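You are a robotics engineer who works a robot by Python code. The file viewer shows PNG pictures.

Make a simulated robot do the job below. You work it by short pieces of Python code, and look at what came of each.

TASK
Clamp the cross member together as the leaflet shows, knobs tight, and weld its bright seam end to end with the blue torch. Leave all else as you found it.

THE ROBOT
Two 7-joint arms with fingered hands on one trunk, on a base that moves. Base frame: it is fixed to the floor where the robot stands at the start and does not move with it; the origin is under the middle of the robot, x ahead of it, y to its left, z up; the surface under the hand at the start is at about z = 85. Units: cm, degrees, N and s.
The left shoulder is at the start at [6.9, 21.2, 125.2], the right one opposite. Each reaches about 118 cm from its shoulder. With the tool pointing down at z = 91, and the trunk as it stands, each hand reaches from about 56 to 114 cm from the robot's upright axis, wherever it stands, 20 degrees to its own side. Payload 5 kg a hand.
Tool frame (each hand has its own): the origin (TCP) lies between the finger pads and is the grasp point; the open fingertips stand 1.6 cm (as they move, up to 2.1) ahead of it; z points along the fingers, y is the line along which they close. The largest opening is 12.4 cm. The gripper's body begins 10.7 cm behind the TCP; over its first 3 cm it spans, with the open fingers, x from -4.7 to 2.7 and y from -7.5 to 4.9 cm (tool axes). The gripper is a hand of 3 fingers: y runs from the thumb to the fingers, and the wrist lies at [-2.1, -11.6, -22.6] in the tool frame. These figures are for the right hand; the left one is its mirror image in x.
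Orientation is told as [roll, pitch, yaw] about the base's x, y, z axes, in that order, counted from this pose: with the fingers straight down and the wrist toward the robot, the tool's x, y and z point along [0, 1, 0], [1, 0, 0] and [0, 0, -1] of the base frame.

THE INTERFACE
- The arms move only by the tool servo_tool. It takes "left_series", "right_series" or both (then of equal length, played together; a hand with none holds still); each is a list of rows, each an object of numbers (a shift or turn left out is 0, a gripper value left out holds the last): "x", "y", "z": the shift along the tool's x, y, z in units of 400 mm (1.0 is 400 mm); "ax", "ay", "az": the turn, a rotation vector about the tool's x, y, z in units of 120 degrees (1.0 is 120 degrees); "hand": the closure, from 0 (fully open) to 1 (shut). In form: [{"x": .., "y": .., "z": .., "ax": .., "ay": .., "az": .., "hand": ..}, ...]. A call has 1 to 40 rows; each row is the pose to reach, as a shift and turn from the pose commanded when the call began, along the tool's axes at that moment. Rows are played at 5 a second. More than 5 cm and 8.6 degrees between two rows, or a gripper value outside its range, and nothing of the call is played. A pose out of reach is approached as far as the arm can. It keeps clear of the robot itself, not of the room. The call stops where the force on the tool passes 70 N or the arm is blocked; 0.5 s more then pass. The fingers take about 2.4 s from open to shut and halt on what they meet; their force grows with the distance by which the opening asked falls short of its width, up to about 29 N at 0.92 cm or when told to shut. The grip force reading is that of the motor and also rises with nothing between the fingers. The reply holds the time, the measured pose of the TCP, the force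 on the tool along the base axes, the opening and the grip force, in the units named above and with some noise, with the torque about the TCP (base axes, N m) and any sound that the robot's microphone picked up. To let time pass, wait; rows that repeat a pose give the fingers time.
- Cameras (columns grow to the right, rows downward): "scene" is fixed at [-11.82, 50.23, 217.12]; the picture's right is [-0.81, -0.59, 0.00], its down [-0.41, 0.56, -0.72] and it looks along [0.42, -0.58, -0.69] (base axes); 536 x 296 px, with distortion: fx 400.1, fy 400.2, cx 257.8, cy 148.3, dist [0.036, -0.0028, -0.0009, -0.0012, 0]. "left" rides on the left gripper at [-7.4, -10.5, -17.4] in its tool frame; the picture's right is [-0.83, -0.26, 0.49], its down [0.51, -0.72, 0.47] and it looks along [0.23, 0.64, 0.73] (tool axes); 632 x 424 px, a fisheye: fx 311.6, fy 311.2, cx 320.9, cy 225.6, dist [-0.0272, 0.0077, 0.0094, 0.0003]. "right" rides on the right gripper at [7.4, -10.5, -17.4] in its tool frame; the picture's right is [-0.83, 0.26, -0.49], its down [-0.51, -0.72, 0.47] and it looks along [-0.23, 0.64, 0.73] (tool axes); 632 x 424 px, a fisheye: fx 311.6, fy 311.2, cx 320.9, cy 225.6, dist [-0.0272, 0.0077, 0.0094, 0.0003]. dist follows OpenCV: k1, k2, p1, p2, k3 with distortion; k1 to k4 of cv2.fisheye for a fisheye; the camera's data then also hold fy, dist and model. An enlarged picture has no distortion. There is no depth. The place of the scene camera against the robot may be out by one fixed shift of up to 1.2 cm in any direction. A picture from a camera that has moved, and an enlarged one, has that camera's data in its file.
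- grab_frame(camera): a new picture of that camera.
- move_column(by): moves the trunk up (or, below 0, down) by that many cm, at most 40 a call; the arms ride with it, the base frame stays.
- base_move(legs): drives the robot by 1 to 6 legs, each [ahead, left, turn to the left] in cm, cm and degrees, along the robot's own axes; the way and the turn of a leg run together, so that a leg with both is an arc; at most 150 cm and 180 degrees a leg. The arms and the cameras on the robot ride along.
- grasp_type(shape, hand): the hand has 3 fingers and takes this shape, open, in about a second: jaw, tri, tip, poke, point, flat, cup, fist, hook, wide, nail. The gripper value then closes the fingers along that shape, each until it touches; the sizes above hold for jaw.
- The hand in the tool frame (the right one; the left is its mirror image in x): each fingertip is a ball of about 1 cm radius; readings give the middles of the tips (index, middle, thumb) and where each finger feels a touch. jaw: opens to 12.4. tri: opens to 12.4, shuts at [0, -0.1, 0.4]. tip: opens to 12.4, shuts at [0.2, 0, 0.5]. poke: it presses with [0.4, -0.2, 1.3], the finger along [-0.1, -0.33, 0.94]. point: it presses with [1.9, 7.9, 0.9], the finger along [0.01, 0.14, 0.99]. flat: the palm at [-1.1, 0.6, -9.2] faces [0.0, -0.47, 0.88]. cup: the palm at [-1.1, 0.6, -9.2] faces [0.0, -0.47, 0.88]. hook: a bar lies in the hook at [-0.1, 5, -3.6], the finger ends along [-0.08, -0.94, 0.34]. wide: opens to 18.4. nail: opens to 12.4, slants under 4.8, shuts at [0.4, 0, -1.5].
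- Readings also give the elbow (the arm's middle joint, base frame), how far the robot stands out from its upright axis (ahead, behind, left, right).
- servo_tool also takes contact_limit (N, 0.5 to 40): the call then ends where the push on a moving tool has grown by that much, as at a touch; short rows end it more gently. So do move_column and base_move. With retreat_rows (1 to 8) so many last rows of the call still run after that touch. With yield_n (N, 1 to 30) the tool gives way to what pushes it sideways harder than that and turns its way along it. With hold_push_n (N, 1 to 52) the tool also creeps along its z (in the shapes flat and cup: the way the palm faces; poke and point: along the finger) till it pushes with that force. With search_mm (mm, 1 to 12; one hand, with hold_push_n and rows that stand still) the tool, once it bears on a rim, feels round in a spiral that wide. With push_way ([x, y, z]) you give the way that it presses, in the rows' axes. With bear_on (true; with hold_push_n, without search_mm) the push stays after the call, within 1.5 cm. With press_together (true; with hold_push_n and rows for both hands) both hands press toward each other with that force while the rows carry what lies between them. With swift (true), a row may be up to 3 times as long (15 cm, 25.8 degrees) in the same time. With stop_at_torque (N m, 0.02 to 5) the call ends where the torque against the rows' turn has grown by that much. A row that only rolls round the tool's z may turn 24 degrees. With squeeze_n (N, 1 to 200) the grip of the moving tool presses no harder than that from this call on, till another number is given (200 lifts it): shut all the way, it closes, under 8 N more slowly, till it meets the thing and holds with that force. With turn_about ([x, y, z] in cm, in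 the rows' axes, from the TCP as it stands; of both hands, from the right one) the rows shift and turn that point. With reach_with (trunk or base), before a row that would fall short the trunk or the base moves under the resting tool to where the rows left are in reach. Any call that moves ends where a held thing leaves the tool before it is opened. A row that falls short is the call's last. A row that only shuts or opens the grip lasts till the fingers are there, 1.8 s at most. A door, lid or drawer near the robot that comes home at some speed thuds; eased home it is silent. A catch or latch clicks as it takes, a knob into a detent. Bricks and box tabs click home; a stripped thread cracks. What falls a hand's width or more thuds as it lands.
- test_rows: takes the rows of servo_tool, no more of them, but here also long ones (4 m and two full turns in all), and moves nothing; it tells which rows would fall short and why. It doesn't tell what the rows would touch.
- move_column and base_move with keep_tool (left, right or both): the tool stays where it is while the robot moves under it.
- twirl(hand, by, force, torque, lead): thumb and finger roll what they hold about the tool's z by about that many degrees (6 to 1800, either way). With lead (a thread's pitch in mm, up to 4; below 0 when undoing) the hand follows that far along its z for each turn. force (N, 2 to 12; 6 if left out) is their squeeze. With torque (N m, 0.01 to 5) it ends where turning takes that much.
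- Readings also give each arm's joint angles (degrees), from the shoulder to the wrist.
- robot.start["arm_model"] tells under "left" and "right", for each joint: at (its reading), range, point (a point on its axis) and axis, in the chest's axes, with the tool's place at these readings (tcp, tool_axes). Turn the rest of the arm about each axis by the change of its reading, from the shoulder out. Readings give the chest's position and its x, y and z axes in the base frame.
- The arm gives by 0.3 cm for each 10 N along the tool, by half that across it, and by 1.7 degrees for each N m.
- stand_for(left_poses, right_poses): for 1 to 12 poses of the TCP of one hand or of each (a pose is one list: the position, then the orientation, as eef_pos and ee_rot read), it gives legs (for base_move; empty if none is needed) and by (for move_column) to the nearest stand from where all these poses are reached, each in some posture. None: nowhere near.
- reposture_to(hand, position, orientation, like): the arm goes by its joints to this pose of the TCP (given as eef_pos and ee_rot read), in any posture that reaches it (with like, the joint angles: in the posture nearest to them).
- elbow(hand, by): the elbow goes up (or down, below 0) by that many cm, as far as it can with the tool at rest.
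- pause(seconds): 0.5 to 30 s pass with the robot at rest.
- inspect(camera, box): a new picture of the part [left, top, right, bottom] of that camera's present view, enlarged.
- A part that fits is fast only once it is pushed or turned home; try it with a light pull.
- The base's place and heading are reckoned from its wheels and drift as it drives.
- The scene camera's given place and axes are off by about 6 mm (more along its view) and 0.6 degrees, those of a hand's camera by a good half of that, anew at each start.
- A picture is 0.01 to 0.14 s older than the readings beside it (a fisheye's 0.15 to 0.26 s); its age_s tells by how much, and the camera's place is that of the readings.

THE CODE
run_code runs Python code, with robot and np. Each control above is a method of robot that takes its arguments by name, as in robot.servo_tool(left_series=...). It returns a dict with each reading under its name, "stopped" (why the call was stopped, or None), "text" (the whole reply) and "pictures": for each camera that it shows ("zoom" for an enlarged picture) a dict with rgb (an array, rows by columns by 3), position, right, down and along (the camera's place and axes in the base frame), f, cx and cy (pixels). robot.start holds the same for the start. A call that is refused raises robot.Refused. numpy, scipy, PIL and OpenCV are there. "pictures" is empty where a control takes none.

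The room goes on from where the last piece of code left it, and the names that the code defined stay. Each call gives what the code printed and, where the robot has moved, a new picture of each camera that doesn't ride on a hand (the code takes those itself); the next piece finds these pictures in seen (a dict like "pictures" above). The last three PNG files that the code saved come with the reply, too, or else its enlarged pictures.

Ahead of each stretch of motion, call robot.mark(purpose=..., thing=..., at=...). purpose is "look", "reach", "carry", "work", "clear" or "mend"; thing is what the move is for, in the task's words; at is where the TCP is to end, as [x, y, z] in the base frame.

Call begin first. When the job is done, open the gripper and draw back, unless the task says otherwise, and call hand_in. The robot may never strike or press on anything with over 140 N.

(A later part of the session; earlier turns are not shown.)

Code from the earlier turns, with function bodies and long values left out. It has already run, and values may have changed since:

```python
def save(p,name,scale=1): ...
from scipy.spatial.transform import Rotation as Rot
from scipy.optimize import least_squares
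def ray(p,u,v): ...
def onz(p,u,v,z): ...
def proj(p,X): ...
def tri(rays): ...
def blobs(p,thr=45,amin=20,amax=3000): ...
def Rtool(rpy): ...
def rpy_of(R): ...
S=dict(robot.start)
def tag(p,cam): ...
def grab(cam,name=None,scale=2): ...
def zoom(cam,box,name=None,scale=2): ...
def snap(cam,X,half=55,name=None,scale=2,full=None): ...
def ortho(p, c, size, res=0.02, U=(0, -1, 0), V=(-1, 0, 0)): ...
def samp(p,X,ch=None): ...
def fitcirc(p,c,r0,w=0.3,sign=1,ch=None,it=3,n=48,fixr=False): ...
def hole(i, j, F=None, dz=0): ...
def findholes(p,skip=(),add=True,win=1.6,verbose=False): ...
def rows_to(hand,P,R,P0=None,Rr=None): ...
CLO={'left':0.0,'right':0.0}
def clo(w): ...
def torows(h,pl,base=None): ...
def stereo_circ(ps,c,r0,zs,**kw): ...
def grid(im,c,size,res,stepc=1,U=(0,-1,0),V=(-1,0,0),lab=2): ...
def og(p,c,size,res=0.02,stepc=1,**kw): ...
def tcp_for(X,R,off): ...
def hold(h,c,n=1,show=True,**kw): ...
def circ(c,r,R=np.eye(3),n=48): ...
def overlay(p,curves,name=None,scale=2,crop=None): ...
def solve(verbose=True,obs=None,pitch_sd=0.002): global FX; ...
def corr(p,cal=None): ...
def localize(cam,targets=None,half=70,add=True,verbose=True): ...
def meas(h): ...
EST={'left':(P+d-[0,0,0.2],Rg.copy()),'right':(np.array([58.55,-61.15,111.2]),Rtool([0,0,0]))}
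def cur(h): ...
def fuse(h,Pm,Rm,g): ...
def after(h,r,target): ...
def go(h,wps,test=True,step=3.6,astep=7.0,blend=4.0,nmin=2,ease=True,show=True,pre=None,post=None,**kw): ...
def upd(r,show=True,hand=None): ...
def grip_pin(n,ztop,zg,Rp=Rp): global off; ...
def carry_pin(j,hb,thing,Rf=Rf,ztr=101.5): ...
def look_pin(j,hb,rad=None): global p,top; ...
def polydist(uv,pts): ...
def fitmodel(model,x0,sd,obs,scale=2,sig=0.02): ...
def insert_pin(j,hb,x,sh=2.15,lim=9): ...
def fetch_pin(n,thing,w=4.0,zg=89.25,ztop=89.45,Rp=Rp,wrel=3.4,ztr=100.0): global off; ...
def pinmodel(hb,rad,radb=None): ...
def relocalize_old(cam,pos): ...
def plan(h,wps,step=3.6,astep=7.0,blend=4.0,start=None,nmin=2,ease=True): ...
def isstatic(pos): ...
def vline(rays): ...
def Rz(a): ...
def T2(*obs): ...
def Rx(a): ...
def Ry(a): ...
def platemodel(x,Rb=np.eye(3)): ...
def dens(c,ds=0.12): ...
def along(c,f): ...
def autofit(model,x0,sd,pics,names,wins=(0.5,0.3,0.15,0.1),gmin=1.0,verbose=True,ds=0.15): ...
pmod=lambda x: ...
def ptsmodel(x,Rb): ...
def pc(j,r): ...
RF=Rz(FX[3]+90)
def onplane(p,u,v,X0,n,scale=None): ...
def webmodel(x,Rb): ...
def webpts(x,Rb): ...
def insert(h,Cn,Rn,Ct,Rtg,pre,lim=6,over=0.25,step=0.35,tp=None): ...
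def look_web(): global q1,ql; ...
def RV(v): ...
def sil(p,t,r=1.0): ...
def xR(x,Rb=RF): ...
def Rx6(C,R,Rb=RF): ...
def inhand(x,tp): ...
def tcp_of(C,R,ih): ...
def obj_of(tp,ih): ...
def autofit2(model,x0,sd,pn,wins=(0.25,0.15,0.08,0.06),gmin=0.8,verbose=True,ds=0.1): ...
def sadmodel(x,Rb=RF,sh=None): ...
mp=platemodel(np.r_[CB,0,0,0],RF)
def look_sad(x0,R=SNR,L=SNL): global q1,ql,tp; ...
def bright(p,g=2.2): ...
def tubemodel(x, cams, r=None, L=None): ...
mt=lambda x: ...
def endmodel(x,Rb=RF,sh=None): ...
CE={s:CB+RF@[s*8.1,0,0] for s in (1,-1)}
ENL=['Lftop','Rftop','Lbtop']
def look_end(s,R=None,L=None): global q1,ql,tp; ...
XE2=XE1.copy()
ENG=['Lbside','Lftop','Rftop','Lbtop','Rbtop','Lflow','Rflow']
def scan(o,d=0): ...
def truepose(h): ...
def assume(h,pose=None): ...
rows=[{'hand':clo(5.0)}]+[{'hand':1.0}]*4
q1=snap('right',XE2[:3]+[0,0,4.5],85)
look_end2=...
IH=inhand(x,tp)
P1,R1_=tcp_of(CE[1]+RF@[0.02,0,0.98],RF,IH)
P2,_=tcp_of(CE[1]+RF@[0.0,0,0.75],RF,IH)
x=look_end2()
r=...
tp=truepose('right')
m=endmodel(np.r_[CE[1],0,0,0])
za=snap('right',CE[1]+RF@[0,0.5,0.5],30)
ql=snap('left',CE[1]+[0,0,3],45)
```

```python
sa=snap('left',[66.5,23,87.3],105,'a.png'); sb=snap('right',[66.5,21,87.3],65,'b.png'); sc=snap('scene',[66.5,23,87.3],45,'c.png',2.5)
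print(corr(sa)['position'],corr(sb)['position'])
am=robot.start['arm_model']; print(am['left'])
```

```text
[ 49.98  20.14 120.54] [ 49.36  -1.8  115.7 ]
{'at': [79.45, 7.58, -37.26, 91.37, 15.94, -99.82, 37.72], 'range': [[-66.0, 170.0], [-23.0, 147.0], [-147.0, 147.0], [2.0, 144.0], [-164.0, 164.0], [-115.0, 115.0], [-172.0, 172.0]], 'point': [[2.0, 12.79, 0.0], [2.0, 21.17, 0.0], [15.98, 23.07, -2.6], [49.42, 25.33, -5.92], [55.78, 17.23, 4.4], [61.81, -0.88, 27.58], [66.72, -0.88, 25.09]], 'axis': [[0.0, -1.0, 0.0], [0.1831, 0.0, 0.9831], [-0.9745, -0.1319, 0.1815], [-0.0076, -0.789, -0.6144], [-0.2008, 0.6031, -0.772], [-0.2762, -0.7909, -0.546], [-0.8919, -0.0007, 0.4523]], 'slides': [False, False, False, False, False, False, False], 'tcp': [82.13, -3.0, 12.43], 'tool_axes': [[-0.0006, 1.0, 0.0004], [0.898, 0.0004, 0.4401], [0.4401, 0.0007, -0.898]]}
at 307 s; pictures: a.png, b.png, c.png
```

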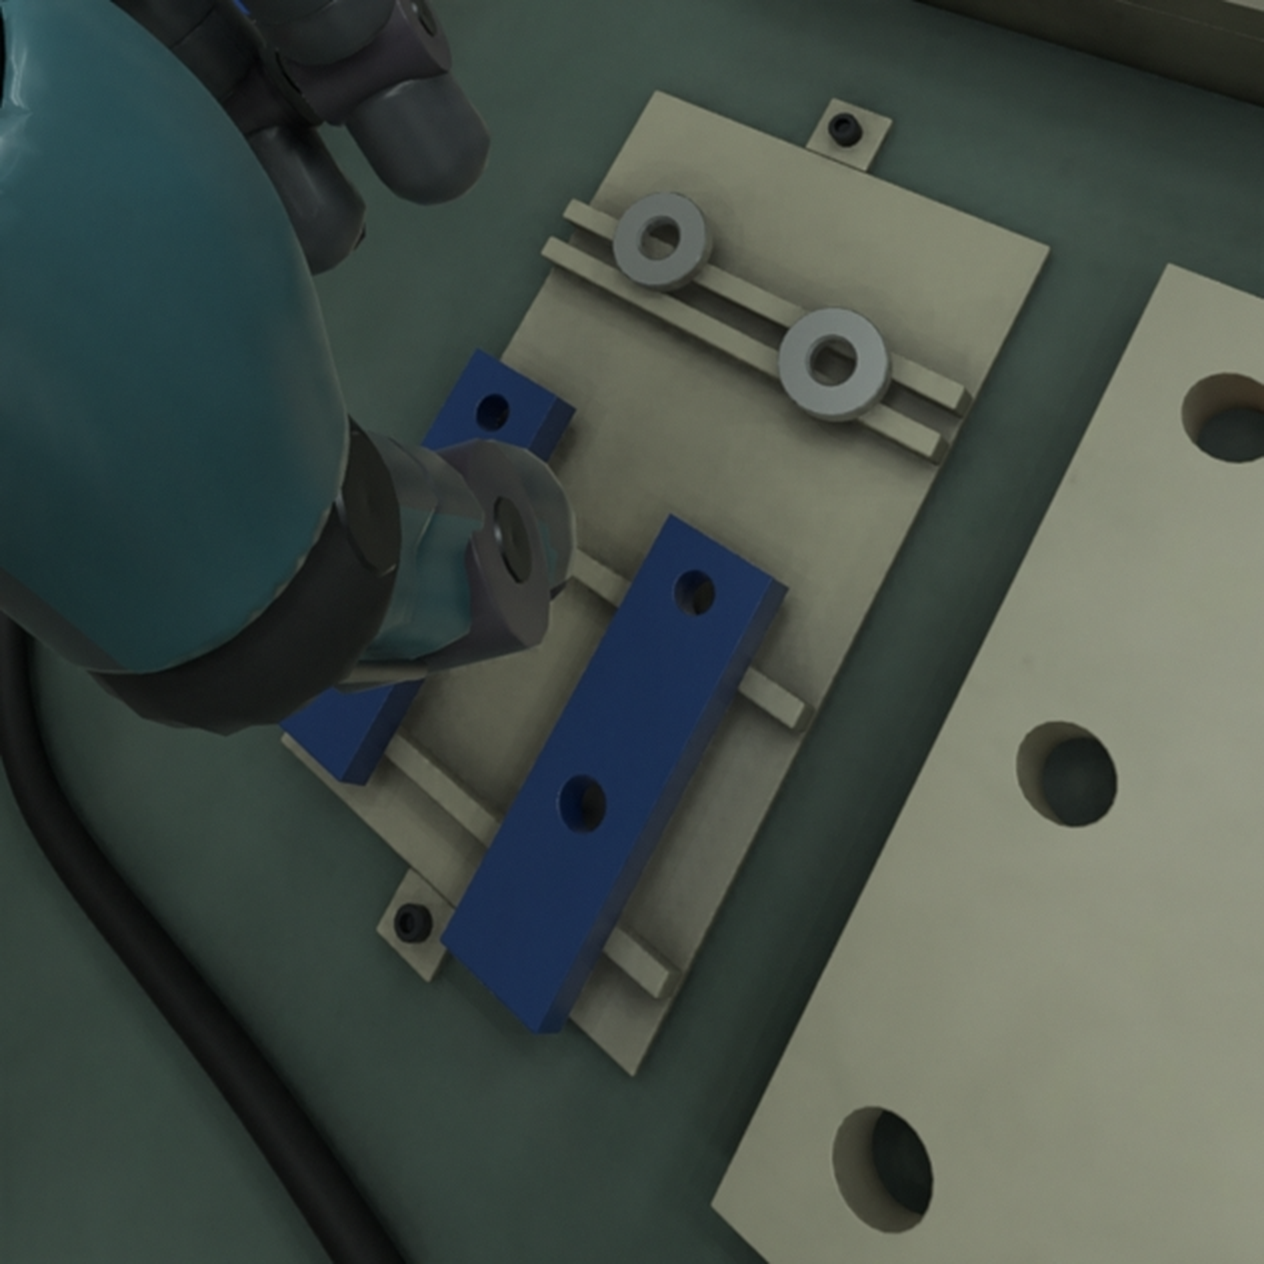

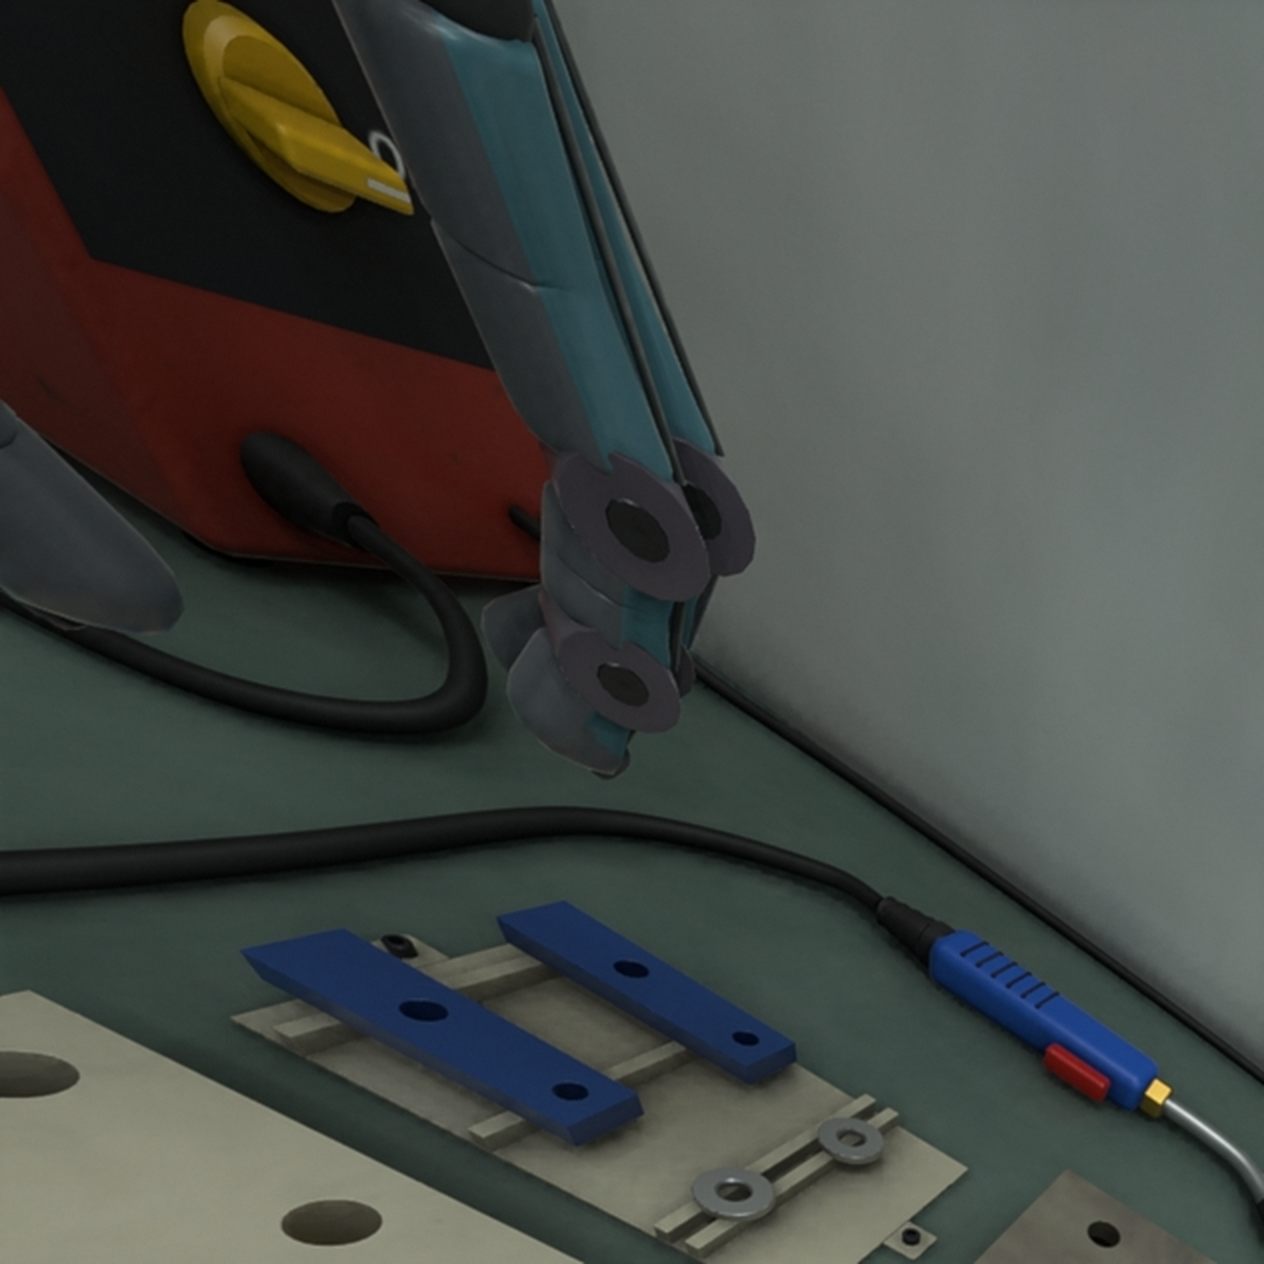

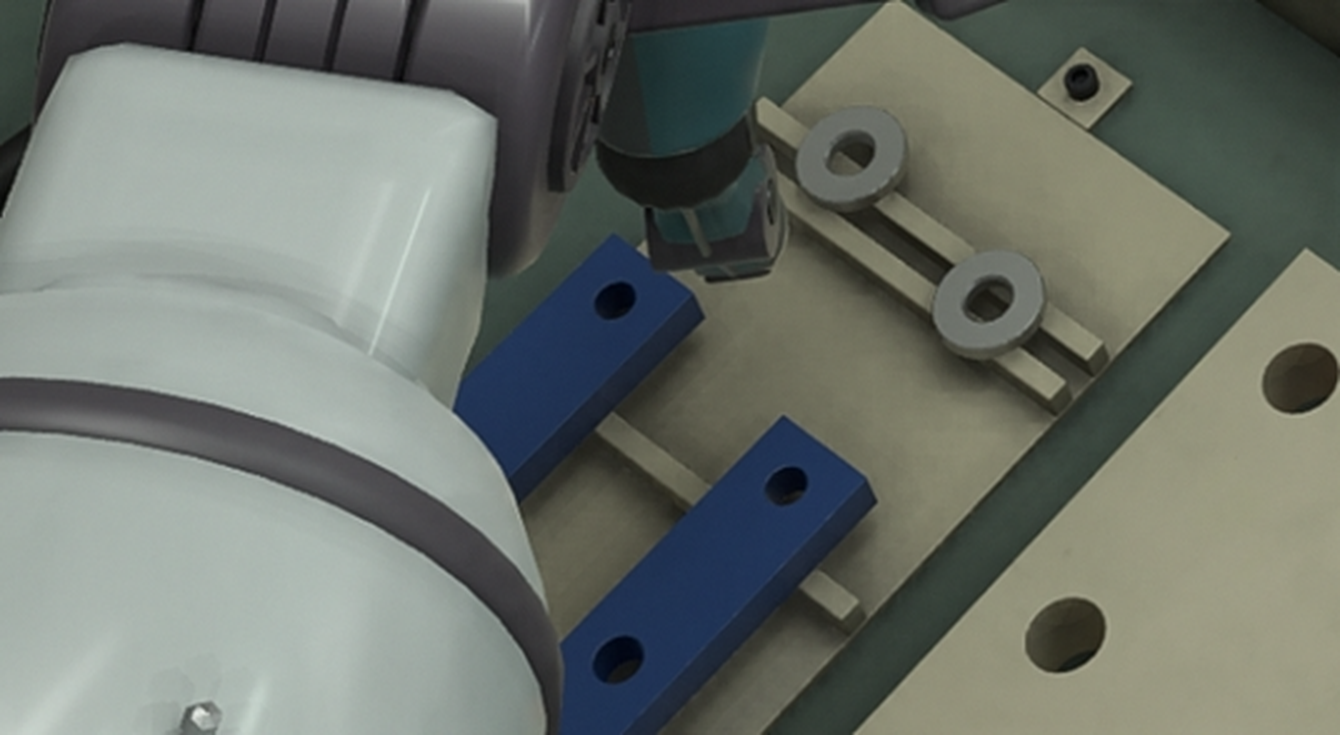

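```python
SP=np.array([6.3,3.8,1.3,1.0,0.45,0.56]) # heel len, nose len, half width, thick, r small, r mid
def strapmodel(x,Rb=RF,sp=None):
    a,b,w,t,r1,r2=SP if sp is None else sp
    R=Rot.from_rotvec(np.radians(x[3:6])).as_matrix()@Rb; c=np.array(x[:3]); Wd=lambda pts:c+np.array(pts,float)@R.T
    m={}  # origin: middle hole on the top face; +u toward the nose
    for u,n in ((-a,'h'),(b,'n')):
        for v,f in ((w,'f'),(-w,'b')):
            m[n+f]=Wd([(u,v,0)]); m[n+f+'0']=Wd([(u,v,-t)])
    m['cs']=Wd([(-5,0,0)]); m['cm']=Wd([(0,0,0)]); m['small']=circ(m['cs'][0],r1,R); m['mid']=circ(c,r2,R)
    m['top']=Wd([(-a,w,0),(b,w,0),(b,-w,0),(-a,-w,0),(-a,w,0)]); m['bot']=Wd([(-a,w,-t),(b,w,-t),(b,-w,-t),(-a,-w,-t),(-a,w,-t)])
    m['heel']=Wd([(-2.5,w,0),(-a,w,0),(-a,-w,0),(-2.5,-w,0)]); m['nose']=Wd([(2,w,0),(b,w,0),(b,-w,0),(2,-w,0)])
    return m
obA=[(sa,n,[p]) for n,p in dict(hb=(671,514),hf=(771,576),nf=(536,1033),nb=(442,941),hf0=(788,588),nf0=(560,1030),cs=(694,592),cm=(582,803)).items()]+[(sb,n,[p]) for n,p in dict(nf=(240,951),nb=(346,929),hb=(637,1093),hf=(569,1129),hf0=(578,1147),hb0=(643,1113),cs=(570,1091),cm=(423,1010)).items()]
x=fitmodel(lambda x:strapmodel(x[:6],RF,x[6:]),np.r_[63.6,27,87.4,0,0,0,SP],[1,1,1,.1,.1,3,.5,.5,.3,.3,.01,.01],obA); SP=x[6:].copy(); XA=x[:6].copy()
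obB=[(sa,n,[p]) for n,p in dict(hb=(479,349),hf=(557,398),hf0=(576,409),nf=(340,781),nf0=(363,785),nb=(280,725),cs=(492,412)).items()]+[(sb,n,[p]) for n,p in dict(nf=(497,916),nb=(566,901),hb=(793,1042),hf=(744,1067),cs=(746,1039),cm=(631,969)).items()]
XB=fitmodel(strapmodel,np.r_[70.4,26.2,XA[2],0,0,0],[1,1,0.03,.1,.1,3],obB)
mA=strapmodel(XA)
for k in ('cs','cm'): print(k,fitcirc(corr(sa),mA[k][0],0.5,0.2,sign=0))
print(T2((sa,834,361),(sb,733,1190)),T2((sa,660,238),(sb,851,1138)))
def fk(h,q):
    a=am[h]; Rm=np.eye(3); tv=np.zeros(3); pts=[]
    for i in range(7):
        ax=np.array(a['axis'][i]); ax=ax/np.linalg.norm(ax); p=np.array(a['point'][i]); Ri=Rot.from_rotvec(ax*np.radians(q[i]-a['at'][i])).as_matrix()
        pts.append(Rm@p+tv); tv=tv+Rm@(p-Ri@p); Rm=Rm@Ri
    C=np.array(S['chest position']); A=np.array(S['chest axes']).T
    return C+A@(Rm@np.array(a['tcp'])+tv),A@Rm@np.array(a['tool_axes']).T,C+np.array(pts)@A.T
for h in ('left','right'):
    P,R,pts=fk(h,S[h+'_joint angles']); print(h,P,rpy_of(R),S[h+'_eef_pos'],S[h+'_joint angles'],pts[3],S[h+'_elbow'])
print(am['right']['range'])
```

```text
fit [63.81 26.95 87.25  0.05 -0.01  0.01  6.23  3.99  1.38  1.11  0.45  0.56] +- [0.   0.01 0.01 0.07 0.09 0.05 0.01 0.01 0.   0.01 0.01 0.01] res [0.01, 0.04, 0.03, 0.08, 0.02, 0.01, 0.06, 0.07, 0.06, 0.12, 0.08, 0.13, 0.05, 0.13, 0.02, 0.03]
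fit [70.66 26.19 87.21 -0.16  0.18 -0.12] +- [0.01 0.01 0.01 0.06 0.09 0.05] res [0.03, 0.02, 0.04, 0.03, 0.07, 0.37, 0.11, 0.12, 0.05, 0.11, 0.11, 0.12, 0.07]
cs (array([63.96, 21.9 , 87.24]), np.float64(0.47740384505434774), np.float64(0.006590269971453733))
cm (array([63.84, 26.91, 87.25]), np.float64(0.5532053467083784), np.float64(0.006760777550147812))
(array([64.01, 15.8 , 86.66]), np.float64(0.02)) (array([69.6 , 15.09, 86.57]), np.float64(0.02))
left [ 62.7   20.16 103.35] [  0.16  -0.18 -35.15] [62.7, 20.18, 103.17] [85.2, 62.8, -85.6, 116.9, 64.6, -50.4, 25.1] [ 25.86  62.17 130.36] [25.9, 62.25, 130.1]
right [60.69 -9.35 98.43] [-1.01 -1.33  1.95] [60.71, -9.52, 98.34] [43.1, 33.5, -43.5, 122.6, 19.6, -93.6, 49.4] [ 26.09 -45.42 103.35] [26.37, -45.3, 103.31]
[[-66.0, 170.0], [-23.0, 147.0], [-147.0, 147.0], [2.0, 144.0], [-164.0, 164.0], [-115.0, 115.0], [-172.0, 172.0]]
at 307 s; pictures: none, as the robot has not moved
```

```python
def ik(h,P,R,q0,w=0.002,extra=None):
    rg=np.array(am[h]['range']); q0=np.clip(np.array(q0,float),rg[:,0]+1.01,rg[:,1]-1.01)
    def res(q):
        p,r,pts=fk(h,q); e=np.r_[p-P,np.degrees(Rot.from_matrix(r@R.T).as_rotvec())*0.3,w*(q-q0)]
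        return e if extra is None else np.r_[e,extra(q,pts)]
    s=least_squares(res,q0,bounds=(rg[:,0]+1,rg[:,1]-1)); return s.x,np.linalg.norm(s.fun[:6])
def trows(h,wps,base=None):
    rows=torows(h,[(np.array(P,float),Rtool(R) if np.ndim(R)==1 else R,None) for P,R in wps],base); return robot.test_rows(**{h+'_series':rows})['text']
print(cur('left')[0],rpy_of(cur('left')[1]))
print('A pick0->-180:',trows('left',[([63.8,26,87.2],[0,0,0]),([63.8,26,95],[0,0,0]),([62,15,101],[0,0,-60]),([61,5,101],[0,0,-120]),([60.5,-2,100],[0,0,-178]),([60.5,-2,93.5],[0,0,-178])]))
print('B pick0->+180:',trows('left',[([63.8,26,87.2],[0,0,0]),([63.8,26,95],[0,0,0]),([62,15,101],[0,0,60]),([61,5,101],[0,0,120]),([60.5,-2,100],[0,0,143])]))
print('C pick-180->0:',trows('left',[([63.8,26,100],[0,0,-100]),([63.8,26,95],[0,0,-178]),([63.8,26,87.2],[0,0,-178]),([63.8,26,95],[0,0,-178]),([62,15,101],[0,0,-100]),([60.5,-2,100],[0,0,0]),([60.5,-2,93.5],[0,0,0])]))
print('D far stud:',trows('left',[([63.8,26,87.2],[0,0,0]),([63.8,26,100],[0,0,0]),([61,-5,105],[0,0,0]),([61,-33,105],[0,0,0]),([61.3,-33.5,93.5],[0,0,0])]))
rng=np.random.default_rng(0)
for h,P in (('left',[63.8,26,87.2]),('left',[60.5,-2,93.5]),('right',[60.5,-2,93.5])):
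    rg=np.array(am[h]['range']); out=[]
    for k in range(12):
        q,e=ik(h,np.array(P),Rtool([0,0,181.4]),rng.uniform(rg[:,0]*0.7,rg[:,1]*0.8),extra=lambda q,pts:0.02*np.maximum(0,25-np.minimum(q-rg[:,0],rg[:,1]-q)))
        if e<0.2: out.append((np.minimum(q-rg[:,0],rg[:,1]-q).min().round(0),q.round(0),fk(h,q)[2][3].round(0)))
    print(h,P); [print('   ',o) for o in sorted(out,key=lambda o:-o[0])[:6]]
```

```text
[ 62.93  20.1  102.99] [  0.03  -0.03 -35.06]
A pick0->-180: every row is in reach
left fingertips at the last pose, as now bent (base frame): [[57.4, -1.3, 93.2], [57.5, -3.7, 93.2], [63.4, -1.9, 93.4]]
B pick0->+180: left hand would fall short: row 4, 5 (row 4: joint 6, 7 at its end (1 is at the shoulder); short by 3.8 cm and 22.0 degrees; another posture of the arm reaches the last pose; with reach_with the robot looks for a place from which the rows are in reach)
left fingertips at the last pose, as now bent (base frame): [[58.5, 0.4, 99.7], [57.1, -1.5, 99.7], [62.7, -3.8, 99.9]]
C pick-180->0: left hand would fall short: row 6, 7 (row 6: the arm would meet the other arm; short by 1.4 cm and 8.0 degrees; the last pose is in reach with the trunk moved by -10.0 cm; with reach_with the robot looks for a place from which the rows are in reach)
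left fingertips at the last pose, as now bent (base frame): [[63.3, -2.8, 93.2], [63.3, -0.4, 93.2], [57.4, -2.0, 93.4]]
D far stud: left hand would fall short: row 3, 4, 5 (row 3: the arm would meet the other arm; short by 5.6 cm and 0.0 degrees; the last pose is in reach with the trunk moved by -10.0 cm; with reach_with the robot looks for a place from which the rows are in reach)
left fingertips at the last pose, as now bent (base frame): [[64.1, -34.3, 93.2], [64.1, -31.9, 93.2], [58.2, -33.5, 93.4]]
left [63.8, 26, 87.2]
    (np.float64(24.0), array([  98.,   32., -123.,   72.,  -58.,   88.,   32.]), array([ 44.,  44., 133.]))
    (np.float64(24.0), array([  95.,   34., -116.,   72.,  -63.,   91.,   34.]), array([ 43.,  45., 131.]))
    (np.float64(24.0), array([  95.,   34., -116.,   72.,  -63.,   91.,   34.]), array([ 43.,  45., 131.]))
    (np.float64(21.0), array([  92.,   35., -110.,   72.,  113.,  -94., -145.]), array([ 42.,  46., 129.]))
    (np.float64(1.0), array([106., -22., 139.,  72.,  44.,  80., -27.]), array([ 47.,   6., 138.]))
    (np.float64(1.0), array([106., -22., 139.,  72.,  44.,  80., -27.]), array([ 47.,   6., 138.]))
left [60.5, -2, 93.5]
    (np.float64(25.0), array([ 103.,   11., -122.,   74.,  -45.,   82.,   50.]), array([ 49.,  28., 137.]))
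    (np.float64(21.0), array([  91.,   16., -101.,   74.,  -63.,   94.,   58.]), array([ 48.,  31., 128.]))
    (np.float64(21.0), array([  91.,   16., -101.,   74.,  116.,  -94., -122.]), array([ 48.,  31., 128.]))
    (np.float64(21.0), array([  91.,   16., -101.,   74.,  116.,  -94., -122.]), array([ 48.,  31., 128.]))
right [60.5, -2, 93.5]
    (np.float64(24.0), array([  95.,   19., -108.,   77.,  -60.,   91.,   52.]), array([ 48., -33., 131.]))
    (np.float64(22.0), array([  93.,   19., -105.,   77.,  -62.,   93.,   54.]), array([ 47., -34., 130.]))
    (np.float64(22.0), array([  94.,   19., -106.,   77.,  -62.,   93.,   53.]), array([ 48., -34., 130.]))
    (np.float64(22.0), array([  93.,   19., -105.,   77.,  -62.,   93.,   54.]), array([ 47., -34., 130.]))
at 307 s; pictures: scene
```

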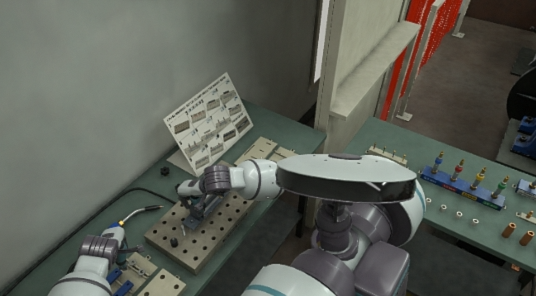

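```python
def go2(pl,test=True,**kw):
    n=max(len(v) for v in pl.values()); assert n<=40,n
    pl={h:v+[v[-1]]*(n-len(v)) for h,v in pl.items()}; rows={h+'_series':torows(h,v) for h,v in pl.items()}
    if test:
        t=robot.test_rows(**rows)['text']
        if 'every row is in reach' not in t: raise Exception(t)
    r=robot.servo_tool(**rows,**kw); upd(r)
    for h,v in pl.items(): CLO[h]=v[-1][2]; after(h,r,v[-1][:2])
    return r
EST['right']=(tp[0]-[0,0,0.1],tp[1]); R=tp[1]; EST['left']=truepose('left')
robot.mark(purpose='clear',thing='second end plate',at=[62,-59,102])
r=go('right',[(tp[0]+[0,0.15,2.6],R,clo(6.6))],pre=[clo(5.7)]*2,step=1.8,ease=False)
Rs=Rtool([0,0,1.4]); PB=XB[:3]+RF@[-1.45,0,0]; PB[2]=87.2
robot.mark(purpose='reach',thing='first strap',at=list(map(float,PB)))
r=go2({'right':plan('right',[([60.8,-12,103.3],[0,0,3],clo(6.6)),([61,-30,103.5],[0,0,15],clo(6)),([62,-59,102],[0,0,35],clo(6))]),
       'left':plan('left',[(PB+[-1.5,-1,10],[0,0,-8],clo(4)),(PB+[0,0,4.0],Rs,clo(4))],step=1.6,astep=3.5)})
localize('right',add=False); localize('left',add=False); tpl=truepose('left'); print(tpl[0],rpy_of(tpl[1]))
q1=snap('left',XB[:3]+[0,-2,0],85); m=strapmodel(XB); overlay(q1,[m[k] for k in ('top','small','mid')],'a.png'); grab('right','b.png');
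```

```text
right pos [60.77, -9.32, 100.68] rot [-1.0, -1.3, 1.9] F [-0.9, 0.6, -0.6] T [0.01, 0.02, -0.02] w 6.46 gf 0.0 elb [27.07, -45.18, 103.86] | t 310.2
left pos [70.71, 24.75, 91.13] rot [0.1, -0.1, 1.4] F [-0.1, -0.3, 0.3] T [0.01, 0.02, -0.02] w 3.97 gf 0.1 elb [29.38, 58.12, 123.38] | t 313.9
right pos [62.01, -59.08, 101.96] rot [0.3, 0.0, 35.1] F [0.4, 0.1, 0.3] T [0.01, -0.01, 0.02] w 5.94 gf 0.0 elb [9.91, -66.17, 121.88] | t 313.9
localized right 33 holes; dev [ 0.13 -0.02  0.03 -0.2  -0.06 -0.07] err 0.003
too few holes 0
[70.66 24.78 91.22] [ 0.1 -0.1  1.4]
at 314 s; pictures: scene, a.png, b.png
```

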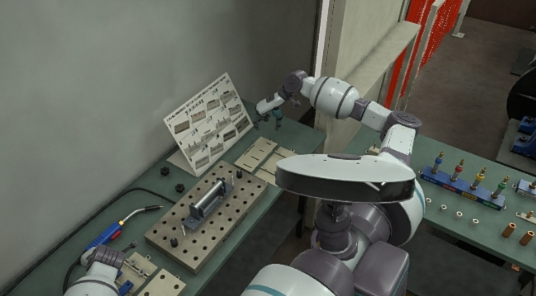

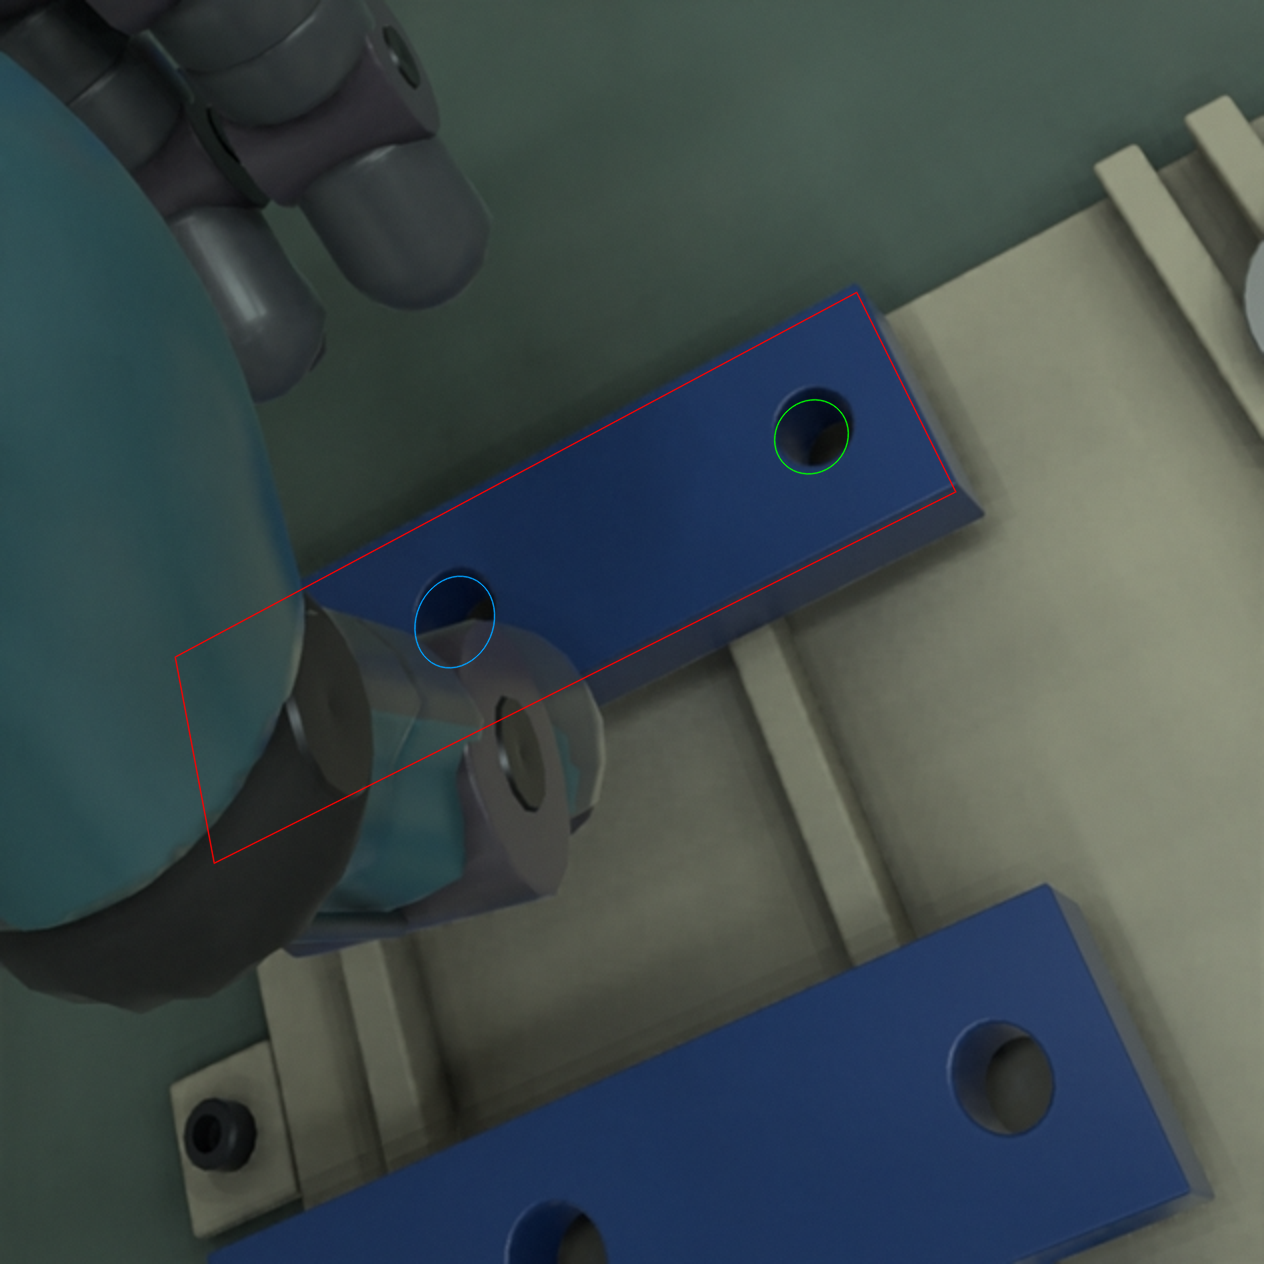

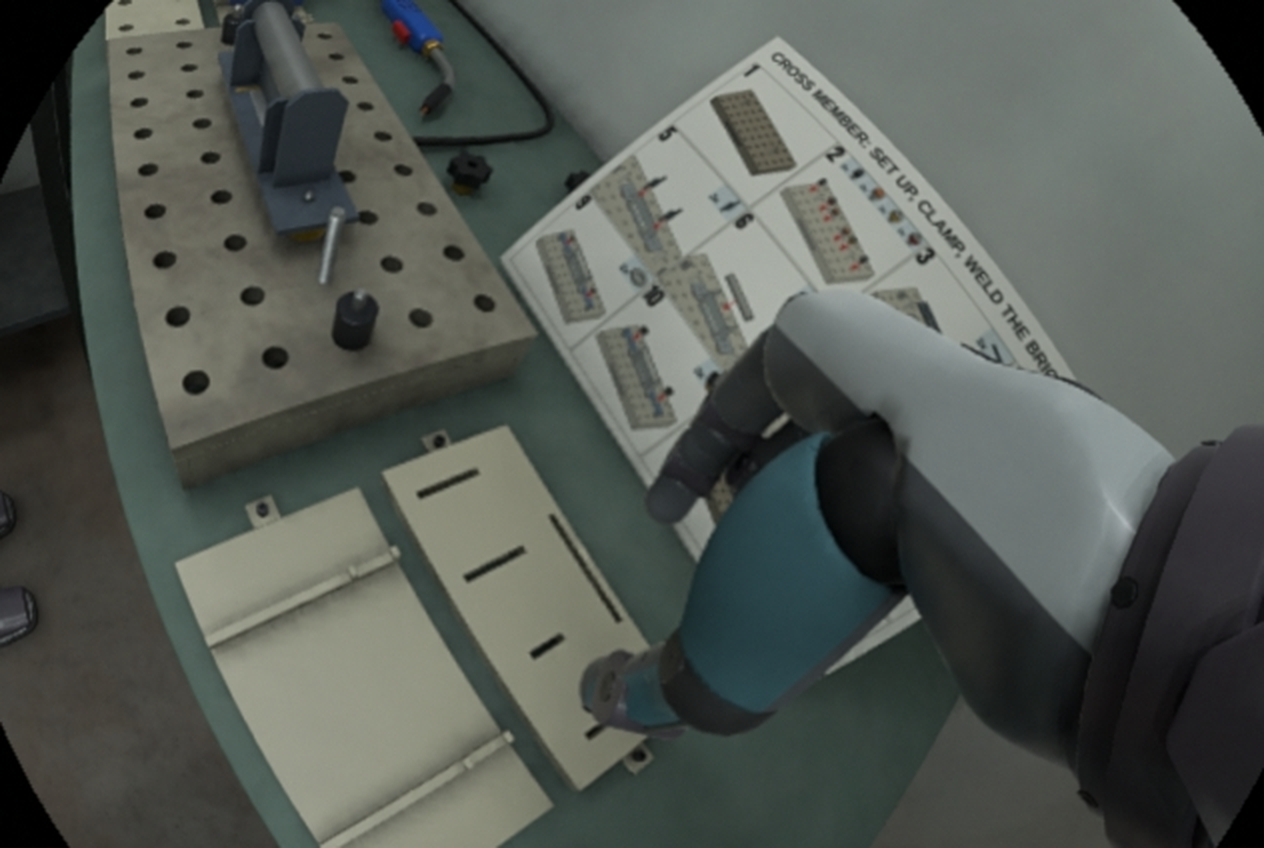

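```python
xb=autofit2(strapmodel,XB,[.2,.2,.01,.1,.1,1],[(q1,['heel','small'])],wins=(0.2,0.1,0.06))
EST['left']=tpl
PB=xb[:3]+RF@[-1.45,0,0]; PB[2]=87.2
print(trows('left',[(PB,Rs),(PB+[0,0,10],Rs),([66,-3,104],Rs),([64,-28,104.5],Rs),([61.3,-34,100],Rs),([61.3,-34,93.5],Rs)]))
r=go('left',[(PB,Rs,clo(3.9))],step=1.5,ease=1,contact_limit=6)
if r['stopped'] is None:
    r=hold('left',1,4,squeeze_n=18)
    assume('left',(0.5*(cur('left')[0]+meas('left')[0]),meas('left')[1])); tpl=truepose('left')
    q1=snap('left',xb[:3]+[0,-2,0],100)
    x=autofit2(strapmodel,xb,[.3,.3,.05,1,1,2],[(q1,['heel','small'])],wins=(0.25,0.12,0.06)); m=strapmodel(x); overlay(q1,[m[k] for k in ('top','small','mid')],'a.png')
    IH=inhand(x,tpl); print(IH[0])
```

```text
autofit [70.74 26.14 87.21 -0.17  0.14 -0.06] inliers 120/130 sd [0.03 0.01 0.01 0.1  0.1  0.33]
every row is in reach
left fingertips at the last pose, as now bent (base frame): [[64.4, -34.9, 93.1], [64.4, -32.5, 93.1], [58.5, -34.3, 93.3]]
left pos [70.79, 24.39, 87.24] rot [-0.1, 0.4, 1.4] F [-0.1, -0.2, -0.1] T [0.03, 0.03, 0.03] w 3.97 gf 0.1 elb [29.81, 57.27, 121.75] | t 316.1
left pos [70.9, 24.64, 87.22] rot [-0.2, 0.1, 1.6] F [1.31, 0.77, 0.37] T [-0.01, -0.05, 0.0] w 2.3 gf 18.1 elb [29.71, 57.28, 121.55] | t 317.9
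   > left_touch: [[-0.87, 1.44, 0.6], [1.43, 1.3, 0.51], [-0.02, -1.39, 0.29]]
autofit [70.85 25.99 87.22 -0.56 -0.6   1.74] inliers 123/130 sd [0.04 0.02 0.05 0.72 0.51 0.44]
[ 1.38  0.05 -0.01]
at 318 s; pictures: scene, a.png
```

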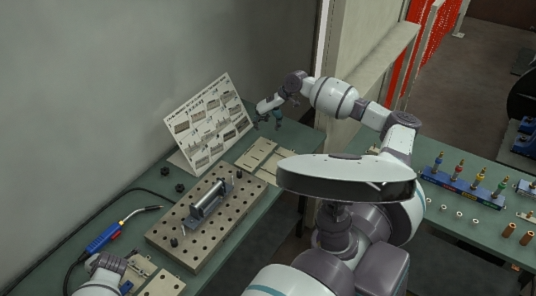

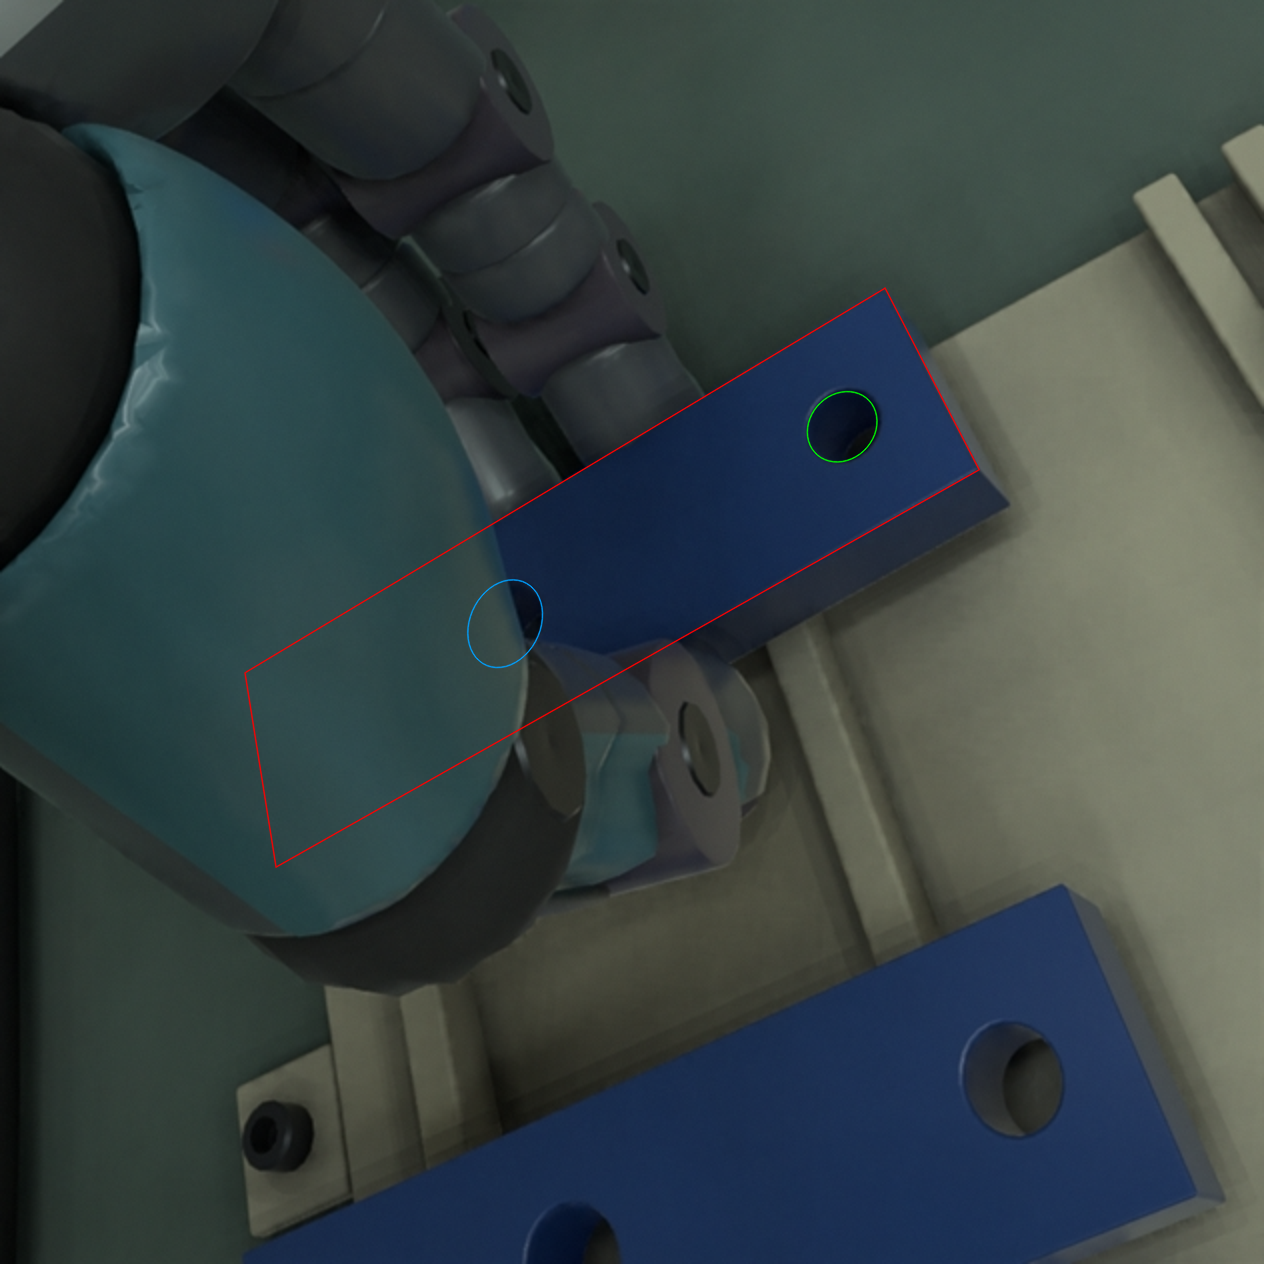

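```python
EST['left']=tpl; Pt,Rt=tpl
ST={s:hole(0,3*s) for s in (1,-1)}; HP={s:hole(0,4*s) for s in (1,-1)}
ZS=92.51+1.11
Ph,Rh=tcp_of(np.r_[ST[-1][:2],97.25],RF,IH); print(Ph,rpy_of(Rh))
robot.mark(purpose='carry',thing='first strap',at=[float(Ph[0]),float(Ph[1]),93.6])
r=go('left',[(Pt+[0,0,1.5],Rt)],step=0.8,ease=False)
if r['stopped'] is None and S['left_gripper_width']>2.0:
    r=go('left',[(Pt+[-0.5,-1,8],Rt),([66.5,3,103.3],Rh),([63,-27,104],Rh),(Ph+[0,0,4.5],Rh),(Ph,Rh)],step=3.1,blend=3)
    localize('right',add=False); localize('left',add=False); tpl=truepose('left'); x0=obj_of(tpl,IH); print(x0)
    q1=snap('left',x0[:3]+[0,-3,-1],90); qr=snap('right',x0[:3]+[0,-2,-2],50)
    m=strapmodel(x0); pegs=[circ(np.r_[ST[-1][:2],95.6],0.42),circ(np.r_[HP[-1][:2],93.8],0.22),circ(np.r_[HP[-1][:2],92.47],1.3)]
    overlay(bright(q1,1.5),[m[k] for k in ('top','small','mid')]+pegs,'a.png'); overlay(bright(qr,1.5),[m[k] for k in ('top','small','mid','bot')]+pegs,'b.png')
```

```text
[ 61.23 -34.05  97.23] [ 0.37  0.69 -0.13]
left pos [70.9, 24.53, 88.67] rot [-0.3, 0.1, 1.5] F [0.9, -0.7, -2.9] T [-0.03, 0.03, 0.02] w 2.18 gf 17.8 elb [29.87, 57.5, 122.35] | t 318.8
   > left_touch: [[-0.74, 1.32, 0.55], [1.43, 1.34, 0.46], [0.0, -1.52, 0.31]]
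left pos [61.2, -34.33, 96.9] rot [0.4, 0.5, -0.2] F [-0.2, -0.3, -2.4] T [-0.02, 0.0, 0.02] w 2.2 gf 17.6 elb [46.31, 11.83, 120.12] | t 324.4
   > left_touch: [[-0.79, 1.3, 0.5], [1.64, 1.21, 0.48], [0.0, -1.48, 0.36]]
localized right 21 holes; dev [ 0.   -0.07 -0.03 -0.13 -0.01 -0.02] err 0.003
too few holes 3
[ 61.23 -32.84  97.02   0.03  -0.19  -0.07]
at 324 s; pictures: scene, a.png, b.png
```

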